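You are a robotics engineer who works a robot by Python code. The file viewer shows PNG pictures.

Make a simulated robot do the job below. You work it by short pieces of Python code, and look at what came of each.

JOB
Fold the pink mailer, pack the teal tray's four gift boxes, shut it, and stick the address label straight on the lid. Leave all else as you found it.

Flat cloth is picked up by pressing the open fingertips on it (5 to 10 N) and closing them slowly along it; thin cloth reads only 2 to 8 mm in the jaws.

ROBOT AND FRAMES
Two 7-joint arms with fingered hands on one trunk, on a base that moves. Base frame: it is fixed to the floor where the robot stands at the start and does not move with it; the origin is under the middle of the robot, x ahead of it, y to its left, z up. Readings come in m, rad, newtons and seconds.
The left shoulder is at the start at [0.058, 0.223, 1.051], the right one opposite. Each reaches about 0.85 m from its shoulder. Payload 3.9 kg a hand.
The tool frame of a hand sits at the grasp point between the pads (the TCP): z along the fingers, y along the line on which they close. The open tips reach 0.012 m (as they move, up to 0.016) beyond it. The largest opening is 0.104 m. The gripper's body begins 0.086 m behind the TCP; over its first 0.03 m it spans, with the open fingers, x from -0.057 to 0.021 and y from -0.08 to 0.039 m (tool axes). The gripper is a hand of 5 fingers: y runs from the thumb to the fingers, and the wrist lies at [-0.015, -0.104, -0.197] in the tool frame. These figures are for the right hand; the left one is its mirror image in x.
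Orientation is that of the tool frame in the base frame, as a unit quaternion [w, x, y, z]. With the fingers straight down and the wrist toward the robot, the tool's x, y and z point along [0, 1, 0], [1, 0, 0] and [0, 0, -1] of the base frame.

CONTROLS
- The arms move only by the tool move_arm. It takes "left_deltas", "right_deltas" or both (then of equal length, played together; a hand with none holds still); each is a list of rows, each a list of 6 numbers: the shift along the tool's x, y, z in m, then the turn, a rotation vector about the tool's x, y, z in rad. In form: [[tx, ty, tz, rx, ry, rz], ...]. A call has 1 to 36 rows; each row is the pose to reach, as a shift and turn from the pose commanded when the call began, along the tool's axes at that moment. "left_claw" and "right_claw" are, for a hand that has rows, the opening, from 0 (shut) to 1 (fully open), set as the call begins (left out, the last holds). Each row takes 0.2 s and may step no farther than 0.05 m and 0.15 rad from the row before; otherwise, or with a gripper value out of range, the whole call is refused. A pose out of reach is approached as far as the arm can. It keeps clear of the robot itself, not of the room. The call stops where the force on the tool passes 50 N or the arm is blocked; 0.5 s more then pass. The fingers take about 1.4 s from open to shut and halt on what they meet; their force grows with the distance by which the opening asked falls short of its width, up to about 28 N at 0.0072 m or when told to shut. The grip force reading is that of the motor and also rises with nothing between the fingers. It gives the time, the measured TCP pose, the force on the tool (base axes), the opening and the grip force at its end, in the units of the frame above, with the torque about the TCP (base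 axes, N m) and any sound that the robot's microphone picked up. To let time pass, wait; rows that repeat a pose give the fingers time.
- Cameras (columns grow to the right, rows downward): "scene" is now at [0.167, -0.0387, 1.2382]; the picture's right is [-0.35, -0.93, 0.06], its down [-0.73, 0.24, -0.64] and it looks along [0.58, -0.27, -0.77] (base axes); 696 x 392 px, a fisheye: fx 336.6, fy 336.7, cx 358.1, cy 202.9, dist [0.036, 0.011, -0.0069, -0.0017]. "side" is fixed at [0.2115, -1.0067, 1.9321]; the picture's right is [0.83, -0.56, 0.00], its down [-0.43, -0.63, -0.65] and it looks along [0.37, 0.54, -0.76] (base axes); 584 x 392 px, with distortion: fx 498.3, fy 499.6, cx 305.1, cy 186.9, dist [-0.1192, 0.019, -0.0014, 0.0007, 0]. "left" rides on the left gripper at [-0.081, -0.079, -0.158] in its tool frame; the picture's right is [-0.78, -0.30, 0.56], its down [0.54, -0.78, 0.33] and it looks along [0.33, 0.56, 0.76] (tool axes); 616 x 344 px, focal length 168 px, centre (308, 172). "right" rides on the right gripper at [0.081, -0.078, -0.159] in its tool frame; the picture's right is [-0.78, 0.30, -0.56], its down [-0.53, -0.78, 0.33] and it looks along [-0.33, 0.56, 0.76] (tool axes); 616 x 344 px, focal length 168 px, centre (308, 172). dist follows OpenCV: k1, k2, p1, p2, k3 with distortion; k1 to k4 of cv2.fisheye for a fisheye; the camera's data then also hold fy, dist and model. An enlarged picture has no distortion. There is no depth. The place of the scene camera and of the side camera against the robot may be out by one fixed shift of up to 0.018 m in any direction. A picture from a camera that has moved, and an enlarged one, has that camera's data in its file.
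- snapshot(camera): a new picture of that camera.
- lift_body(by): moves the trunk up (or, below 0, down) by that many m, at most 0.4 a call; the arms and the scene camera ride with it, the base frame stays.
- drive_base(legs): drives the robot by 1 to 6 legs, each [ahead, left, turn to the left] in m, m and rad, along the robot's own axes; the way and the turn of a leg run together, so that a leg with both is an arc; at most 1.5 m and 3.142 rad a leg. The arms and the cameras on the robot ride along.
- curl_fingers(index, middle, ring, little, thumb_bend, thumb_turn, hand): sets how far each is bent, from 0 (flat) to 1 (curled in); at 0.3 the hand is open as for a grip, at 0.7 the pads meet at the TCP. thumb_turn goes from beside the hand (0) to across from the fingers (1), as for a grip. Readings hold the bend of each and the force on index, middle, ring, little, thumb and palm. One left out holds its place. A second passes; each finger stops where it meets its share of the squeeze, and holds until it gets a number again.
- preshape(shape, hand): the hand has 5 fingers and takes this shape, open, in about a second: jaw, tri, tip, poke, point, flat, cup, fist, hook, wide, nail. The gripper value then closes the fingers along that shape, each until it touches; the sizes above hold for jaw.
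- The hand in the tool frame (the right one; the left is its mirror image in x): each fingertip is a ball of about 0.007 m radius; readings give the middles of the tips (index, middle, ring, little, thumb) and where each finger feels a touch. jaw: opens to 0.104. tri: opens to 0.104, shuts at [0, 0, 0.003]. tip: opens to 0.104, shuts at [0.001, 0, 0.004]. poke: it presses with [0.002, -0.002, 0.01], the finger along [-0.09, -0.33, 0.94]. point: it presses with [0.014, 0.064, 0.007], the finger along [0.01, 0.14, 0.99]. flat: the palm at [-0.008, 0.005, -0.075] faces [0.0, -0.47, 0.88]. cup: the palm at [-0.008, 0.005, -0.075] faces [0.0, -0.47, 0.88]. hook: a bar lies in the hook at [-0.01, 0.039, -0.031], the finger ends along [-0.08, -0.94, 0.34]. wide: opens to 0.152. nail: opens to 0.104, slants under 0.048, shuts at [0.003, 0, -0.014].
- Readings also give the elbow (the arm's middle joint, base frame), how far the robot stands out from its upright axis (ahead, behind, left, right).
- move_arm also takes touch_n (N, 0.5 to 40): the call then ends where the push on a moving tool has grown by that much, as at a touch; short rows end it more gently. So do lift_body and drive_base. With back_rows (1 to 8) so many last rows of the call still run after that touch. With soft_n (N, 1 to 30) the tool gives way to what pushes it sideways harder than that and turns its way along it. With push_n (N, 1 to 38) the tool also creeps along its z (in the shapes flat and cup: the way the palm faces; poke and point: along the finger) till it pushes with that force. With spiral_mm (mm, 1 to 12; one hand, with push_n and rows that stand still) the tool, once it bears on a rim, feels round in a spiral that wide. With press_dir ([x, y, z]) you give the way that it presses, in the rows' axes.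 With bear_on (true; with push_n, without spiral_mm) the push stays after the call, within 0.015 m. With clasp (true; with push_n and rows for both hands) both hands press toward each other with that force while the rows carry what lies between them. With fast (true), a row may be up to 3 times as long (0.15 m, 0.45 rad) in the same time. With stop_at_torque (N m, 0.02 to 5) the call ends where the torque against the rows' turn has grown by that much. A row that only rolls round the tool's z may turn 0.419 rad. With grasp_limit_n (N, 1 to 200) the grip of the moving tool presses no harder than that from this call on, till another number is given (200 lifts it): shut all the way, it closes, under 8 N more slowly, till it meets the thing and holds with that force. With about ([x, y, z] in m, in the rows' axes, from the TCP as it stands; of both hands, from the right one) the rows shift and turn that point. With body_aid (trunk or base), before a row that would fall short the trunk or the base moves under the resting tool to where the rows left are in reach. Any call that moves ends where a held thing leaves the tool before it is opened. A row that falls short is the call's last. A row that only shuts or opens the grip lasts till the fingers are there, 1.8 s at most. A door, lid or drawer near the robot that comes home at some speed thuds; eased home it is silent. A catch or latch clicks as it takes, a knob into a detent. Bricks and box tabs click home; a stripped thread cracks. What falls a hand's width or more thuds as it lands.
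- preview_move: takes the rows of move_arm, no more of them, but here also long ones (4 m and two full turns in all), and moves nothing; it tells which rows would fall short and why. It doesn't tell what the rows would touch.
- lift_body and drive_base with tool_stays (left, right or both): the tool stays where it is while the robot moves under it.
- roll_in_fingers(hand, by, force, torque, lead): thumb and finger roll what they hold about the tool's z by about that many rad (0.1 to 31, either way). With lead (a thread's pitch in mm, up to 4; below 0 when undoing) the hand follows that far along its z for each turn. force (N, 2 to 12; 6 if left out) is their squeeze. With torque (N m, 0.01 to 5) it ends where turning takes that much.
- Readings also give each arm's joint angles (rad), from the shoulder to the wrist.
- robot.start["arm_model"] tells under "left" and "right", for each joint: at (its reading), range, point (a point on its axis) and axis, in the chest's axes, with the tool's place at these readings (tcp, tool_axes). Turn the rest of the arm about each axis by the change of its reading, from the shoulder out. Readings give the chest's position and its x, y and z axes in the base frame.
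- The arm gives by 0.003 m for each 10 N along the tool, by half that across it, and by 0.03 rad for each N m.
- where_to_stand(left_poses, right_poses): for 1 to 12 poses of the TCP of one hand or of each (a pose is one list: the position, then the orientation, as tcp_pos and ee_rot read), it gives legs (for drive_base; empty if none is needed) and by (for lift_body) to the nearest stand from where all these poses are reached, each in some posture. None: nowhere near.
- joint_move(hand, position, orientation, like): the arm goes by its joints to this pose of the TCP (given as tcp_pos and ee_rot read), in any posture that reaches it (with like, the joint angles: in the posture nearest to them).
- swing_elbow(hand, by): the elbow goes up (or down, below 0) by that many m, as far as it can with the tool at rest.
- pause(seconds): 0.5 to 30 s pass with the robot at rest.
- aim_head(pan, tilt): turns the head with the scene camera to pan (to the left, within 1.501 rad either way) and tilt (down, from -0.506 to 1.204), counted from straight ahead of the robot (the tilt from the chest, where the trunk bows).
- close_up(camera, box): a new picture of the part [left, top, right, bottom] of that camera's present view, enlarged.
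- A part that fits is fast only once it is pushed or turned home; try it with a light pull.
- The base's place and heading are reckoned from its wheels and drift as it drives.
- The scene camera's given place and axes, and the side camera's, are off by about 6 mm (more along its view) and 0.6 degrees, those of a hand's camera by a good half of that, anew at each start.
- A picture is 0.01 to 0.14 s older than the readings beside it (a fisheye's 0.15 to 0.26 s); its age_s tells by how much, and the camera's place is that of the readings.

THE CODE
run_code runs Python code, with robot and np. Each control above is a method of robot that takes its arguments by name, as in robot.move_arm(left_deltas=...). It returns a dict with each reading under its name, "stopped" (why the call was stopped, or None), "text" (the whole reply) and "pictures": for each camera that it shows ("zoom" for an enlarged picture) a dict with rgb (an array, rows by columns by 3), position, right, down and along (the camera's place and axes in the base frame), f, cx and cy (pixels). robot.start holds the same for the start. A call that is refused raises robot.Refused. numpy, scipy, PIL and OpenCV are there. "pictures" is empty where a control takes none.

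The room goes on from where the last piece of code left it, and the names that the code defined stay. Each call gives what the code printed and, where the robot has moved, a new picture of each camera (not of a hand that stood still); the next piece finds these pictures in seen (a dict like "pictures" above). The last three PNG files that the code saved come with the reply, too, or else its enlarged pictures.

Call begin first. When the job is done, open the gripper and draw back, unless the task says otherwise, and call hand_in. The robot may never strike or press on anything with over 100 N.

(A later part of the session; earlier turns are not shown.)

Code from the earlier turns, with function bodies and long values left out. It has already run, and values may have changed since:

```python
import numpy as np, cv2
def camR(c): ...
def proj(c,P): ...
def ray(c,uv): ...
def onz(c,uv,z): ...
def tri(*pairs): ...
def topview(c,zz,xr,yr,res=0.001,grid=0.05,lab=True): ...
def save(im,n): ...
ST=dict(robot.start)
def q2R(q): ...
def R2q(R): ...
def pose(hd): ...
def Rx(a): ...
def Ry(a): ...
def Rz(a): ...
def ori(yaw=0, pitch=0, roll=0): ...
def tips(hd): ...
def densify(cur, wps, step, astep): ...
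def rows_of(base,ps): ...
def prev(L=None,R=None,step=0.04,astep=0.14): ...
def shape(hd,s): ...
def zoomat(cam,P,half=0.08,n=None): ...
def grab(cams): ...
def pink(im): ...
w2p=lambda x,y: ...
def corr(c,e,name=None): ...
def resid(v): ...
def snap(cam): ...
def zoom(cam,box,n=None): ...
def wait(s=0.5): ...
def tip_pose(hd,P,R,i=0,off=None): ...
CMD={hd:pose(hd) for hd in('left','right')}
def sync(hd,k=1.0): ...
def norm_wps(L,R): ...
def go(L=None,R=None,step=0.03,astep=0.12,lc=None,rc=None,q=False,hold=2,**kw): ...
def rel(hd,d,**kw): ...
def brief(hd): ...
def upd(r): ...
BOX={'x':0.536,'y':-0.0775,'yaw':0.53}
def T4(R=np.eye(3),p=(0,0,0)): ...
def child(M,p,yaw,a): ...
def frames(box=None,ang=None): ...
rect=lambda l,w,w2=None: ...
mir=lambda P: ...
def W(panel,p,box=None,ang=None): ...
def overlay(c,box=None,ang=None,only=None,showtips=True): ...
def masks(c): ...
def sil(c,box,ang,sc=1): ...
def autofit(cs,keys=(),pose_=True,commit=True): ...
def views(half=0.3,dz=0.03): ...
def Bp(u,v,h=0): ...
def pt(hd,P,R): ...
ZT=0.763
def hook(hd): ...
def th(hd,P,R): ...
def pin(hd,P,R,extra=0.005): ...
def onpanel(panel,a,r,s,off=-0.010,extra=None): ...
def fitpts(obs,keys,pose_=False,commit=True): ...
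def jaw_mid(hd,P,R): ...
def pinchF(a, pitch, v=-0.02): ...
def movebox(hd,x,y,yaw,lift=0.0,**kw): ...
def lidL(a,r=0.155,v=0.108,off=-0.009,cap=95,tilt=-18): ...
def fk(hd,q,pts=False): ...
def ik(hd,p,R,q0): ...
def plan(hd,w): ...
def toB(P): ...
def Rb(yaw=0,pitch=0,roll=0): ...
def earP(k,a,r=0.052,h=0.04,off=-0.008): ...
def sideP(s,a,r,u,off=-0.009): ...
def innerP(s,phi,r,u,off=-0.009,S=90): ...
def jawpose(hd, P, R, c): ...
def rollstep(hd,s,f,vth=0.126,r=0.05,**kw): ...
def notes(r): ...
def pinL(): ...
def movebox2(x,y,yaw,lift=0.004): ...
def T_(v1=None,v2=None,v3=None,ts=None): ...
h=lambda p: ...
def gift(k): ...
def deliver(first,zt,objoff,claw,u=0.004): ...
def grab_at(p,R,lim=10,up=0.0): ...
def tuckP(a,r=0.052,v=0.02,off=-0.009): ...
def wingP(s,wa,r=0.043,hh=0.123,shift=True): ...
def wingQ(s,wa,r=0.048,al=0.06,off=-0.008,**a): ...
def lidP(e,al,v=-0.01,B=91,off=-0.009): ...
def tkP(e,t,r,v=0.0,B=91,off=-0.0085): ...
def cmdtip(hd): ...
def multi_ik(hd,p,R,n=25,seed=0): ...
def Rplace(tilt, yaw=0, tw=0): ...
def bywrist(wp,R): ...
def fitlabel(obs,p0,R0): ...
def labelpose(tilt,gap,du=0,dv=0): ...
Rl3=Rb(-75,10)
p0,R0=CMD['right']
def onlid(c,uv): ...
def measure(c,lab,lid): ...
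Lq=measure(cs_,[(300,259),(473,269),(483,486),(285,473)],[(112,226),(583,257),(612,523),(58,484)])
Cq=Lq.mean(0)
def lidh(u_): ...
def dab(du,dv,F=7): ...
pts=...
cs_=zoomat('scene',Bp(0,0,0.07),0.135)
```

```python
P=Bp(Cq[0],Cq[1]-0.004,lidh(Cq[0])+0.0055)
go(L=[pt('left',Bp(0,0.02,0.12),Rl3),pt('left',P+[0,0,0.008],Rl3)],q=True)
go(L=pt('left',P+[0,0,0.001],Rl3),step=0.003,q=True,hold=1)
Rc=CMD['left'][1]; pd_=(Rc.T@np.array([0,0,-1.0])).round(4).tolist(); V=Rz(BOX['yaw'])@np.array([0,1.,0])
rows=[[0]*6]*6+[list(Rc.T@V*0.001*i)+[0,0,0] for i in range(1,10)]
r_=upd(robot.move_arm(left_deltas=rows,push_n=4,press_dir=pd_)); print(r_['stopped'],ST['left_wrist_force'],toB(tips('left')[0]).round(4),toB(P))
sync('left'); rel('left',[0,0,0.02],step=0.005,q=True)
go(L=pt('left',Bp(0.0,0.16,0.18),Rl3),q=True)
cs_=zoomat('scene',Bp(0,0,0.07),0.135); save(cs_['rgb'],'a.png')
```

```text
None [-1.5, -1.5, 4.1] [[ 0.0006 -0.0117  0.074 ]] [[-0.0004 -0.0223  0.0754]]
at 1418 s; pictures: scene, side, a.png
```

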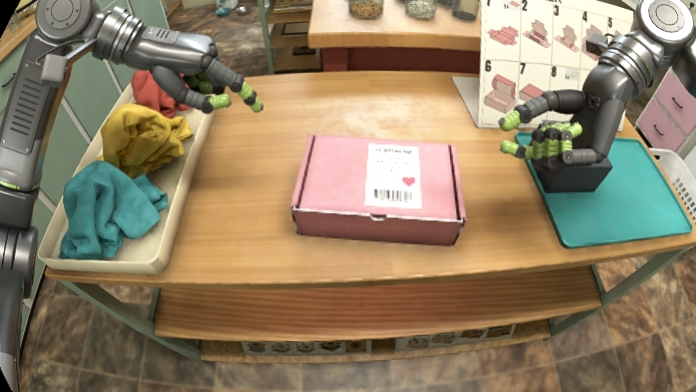

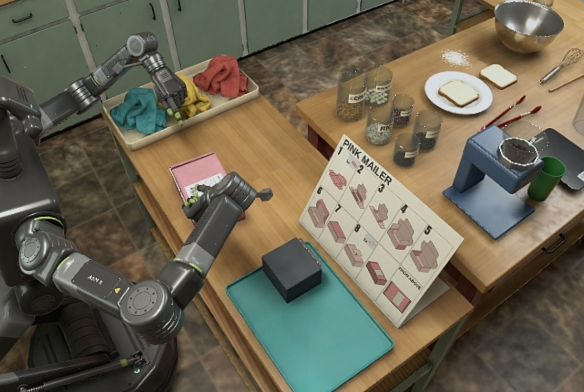

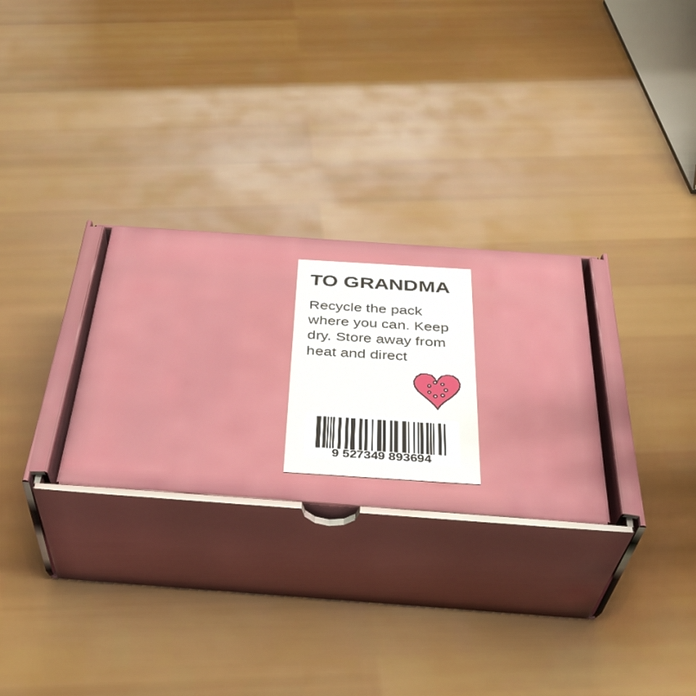

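```python
wr=[bywrist([0.48,-0.33,1.15],ori(-70,-60)),bywrist([0.42,-0.38,1.21],ori(-30,-25)),([0.36,-0.42,1.03],ori(0,0))]
wl=[([0.48,0.2,1.0],ori(-60,5)),([0.42,0.28,1.02],ori(-30,0)),([0.36,0.36,1.03],ori(0,0))]
prev(L=wl,R=wr)
go(L=wl,R=wr,step=0.025,astep=0.1)
shape('left','jaw'); shape('right','jaw')
go(L=CMD['left'],R=CMD['right'],lc=1.0,rc=1.0,hold=6,grasp_limit_n=200)
wait(10)
cs_=zoomat('scene',Bp(0,0,0.06),0.135); save(cs_['rgb'],'a.png')
cd_=zoomat('side',Bp(0,0,0.05),0.13); save(cd_['rgb'],'b.png')
save(np.hstack([robot.start['pictures']['side']['rgb'],snap('side')['rgb']]),'c.png')
```

```text
every row is in reach
left fingertips at the last pose, as now bent (base frame): [[0.423, 0.346, 1.03], [0.353, 0.369, 1.088], [0.35, 0.385, 1.093], [0.351, 0.397, 1.097], [0.391, 0.342, 1.057]]
right fingertips at the last pose, as now bent (base frame): [[0.372, -0.421, 1.027], [0.356, -0.43, 1.079], [0.352, -0.447, 1.087], [0.351, -0.458, 1.093], [0.347, -0.421, 1.028]]
left p [0.3595 0.3595 1.0301] err [-0.4 -0.4  0.1] z [ 0.    0.01 -1.  ] F [-0.04, 0.24, -0.1] w 0.0001 ff [0.0, 0.0, 0.0, 0.1, 0.0, 0.1]
right p [ 0.3598 -0.4206  1.0294] err [-0.1 -0.4 -0.4] z [-0. -0. -1.] F [-0.13, -0.14, -0.05] w 0.0091 ff [0.1, 0.0, 0.1, 0.0, 0.1, 0.0]
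left p [0.3594 0.3596 1.0302] err [-0.3 -0.2  0.1] z [ 0.    0.01 -1.  ] F [0.09, 0.03, -0.08] w 0.0982 ff [0.1, 0.0, 0.0, 0.0, 0.1, 0.0]
right p [ 0.3597 -0.4206  1.0294] err [-0.2 -0.3 -0.3] z [ 0. -0. -1.] F [0.01, -0.02, 0.01] w 0.0983 ff [0.0, 0.0, 0.0, 0.0, 0.1, 0.0]
at 1438 s; pictures: scene, right, left, side, a.png, b.png, c.png
```

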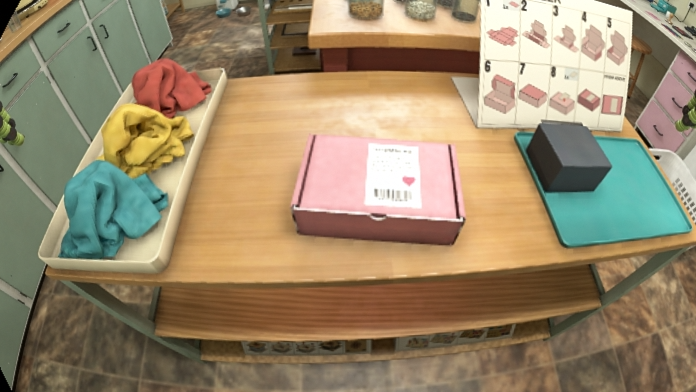

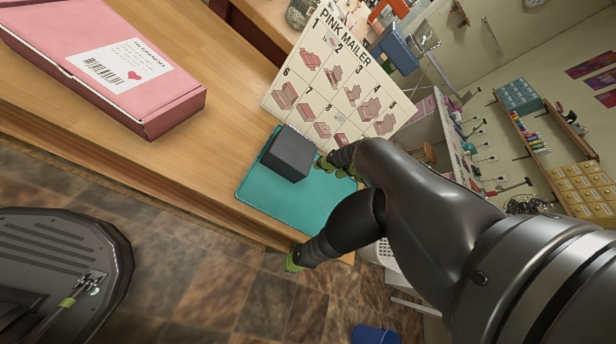

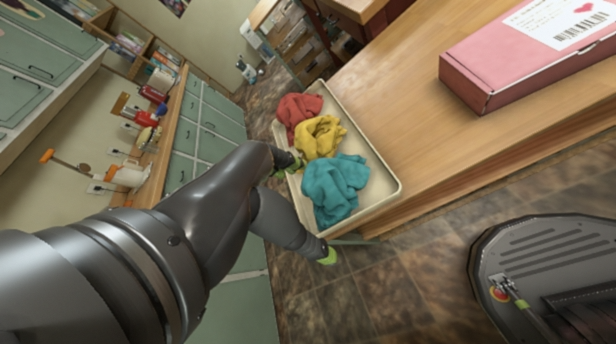

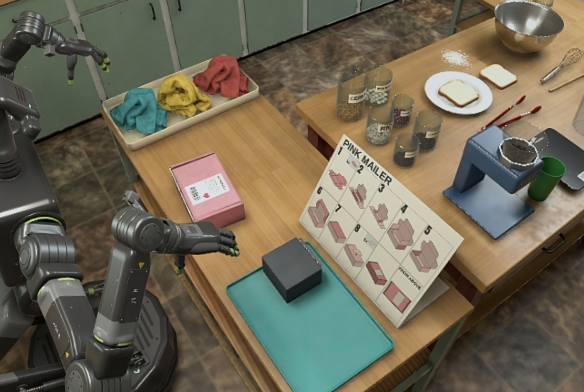

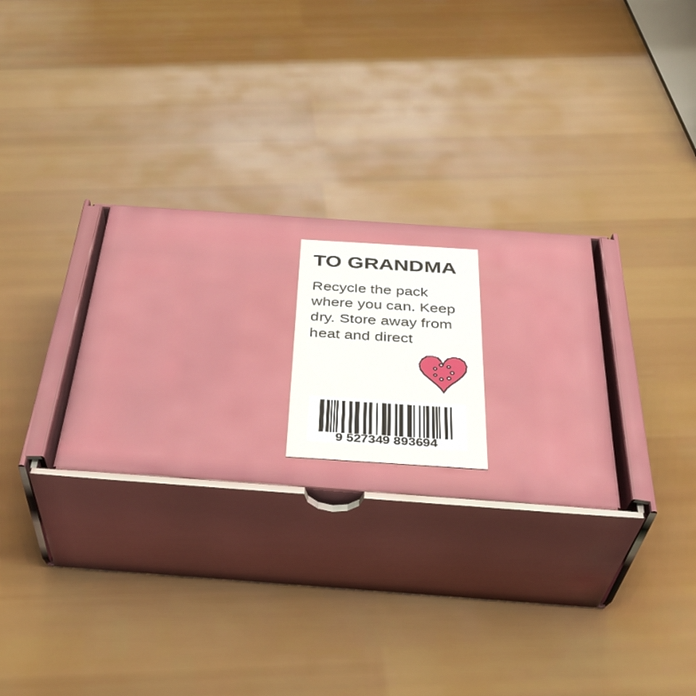

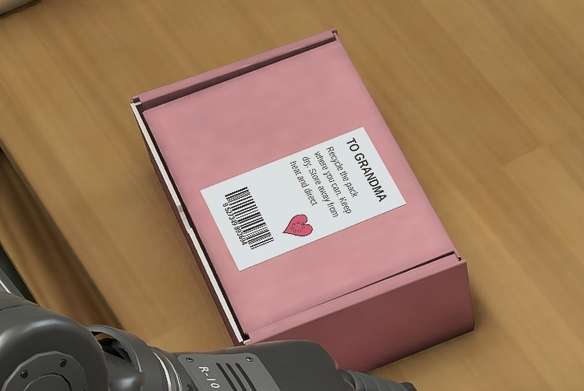

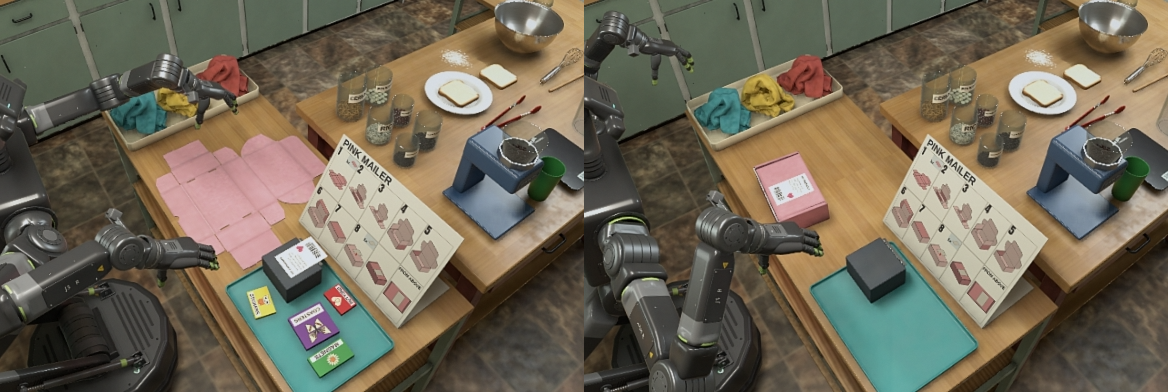

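Request:
hand_in()

```text
Handed in.
```

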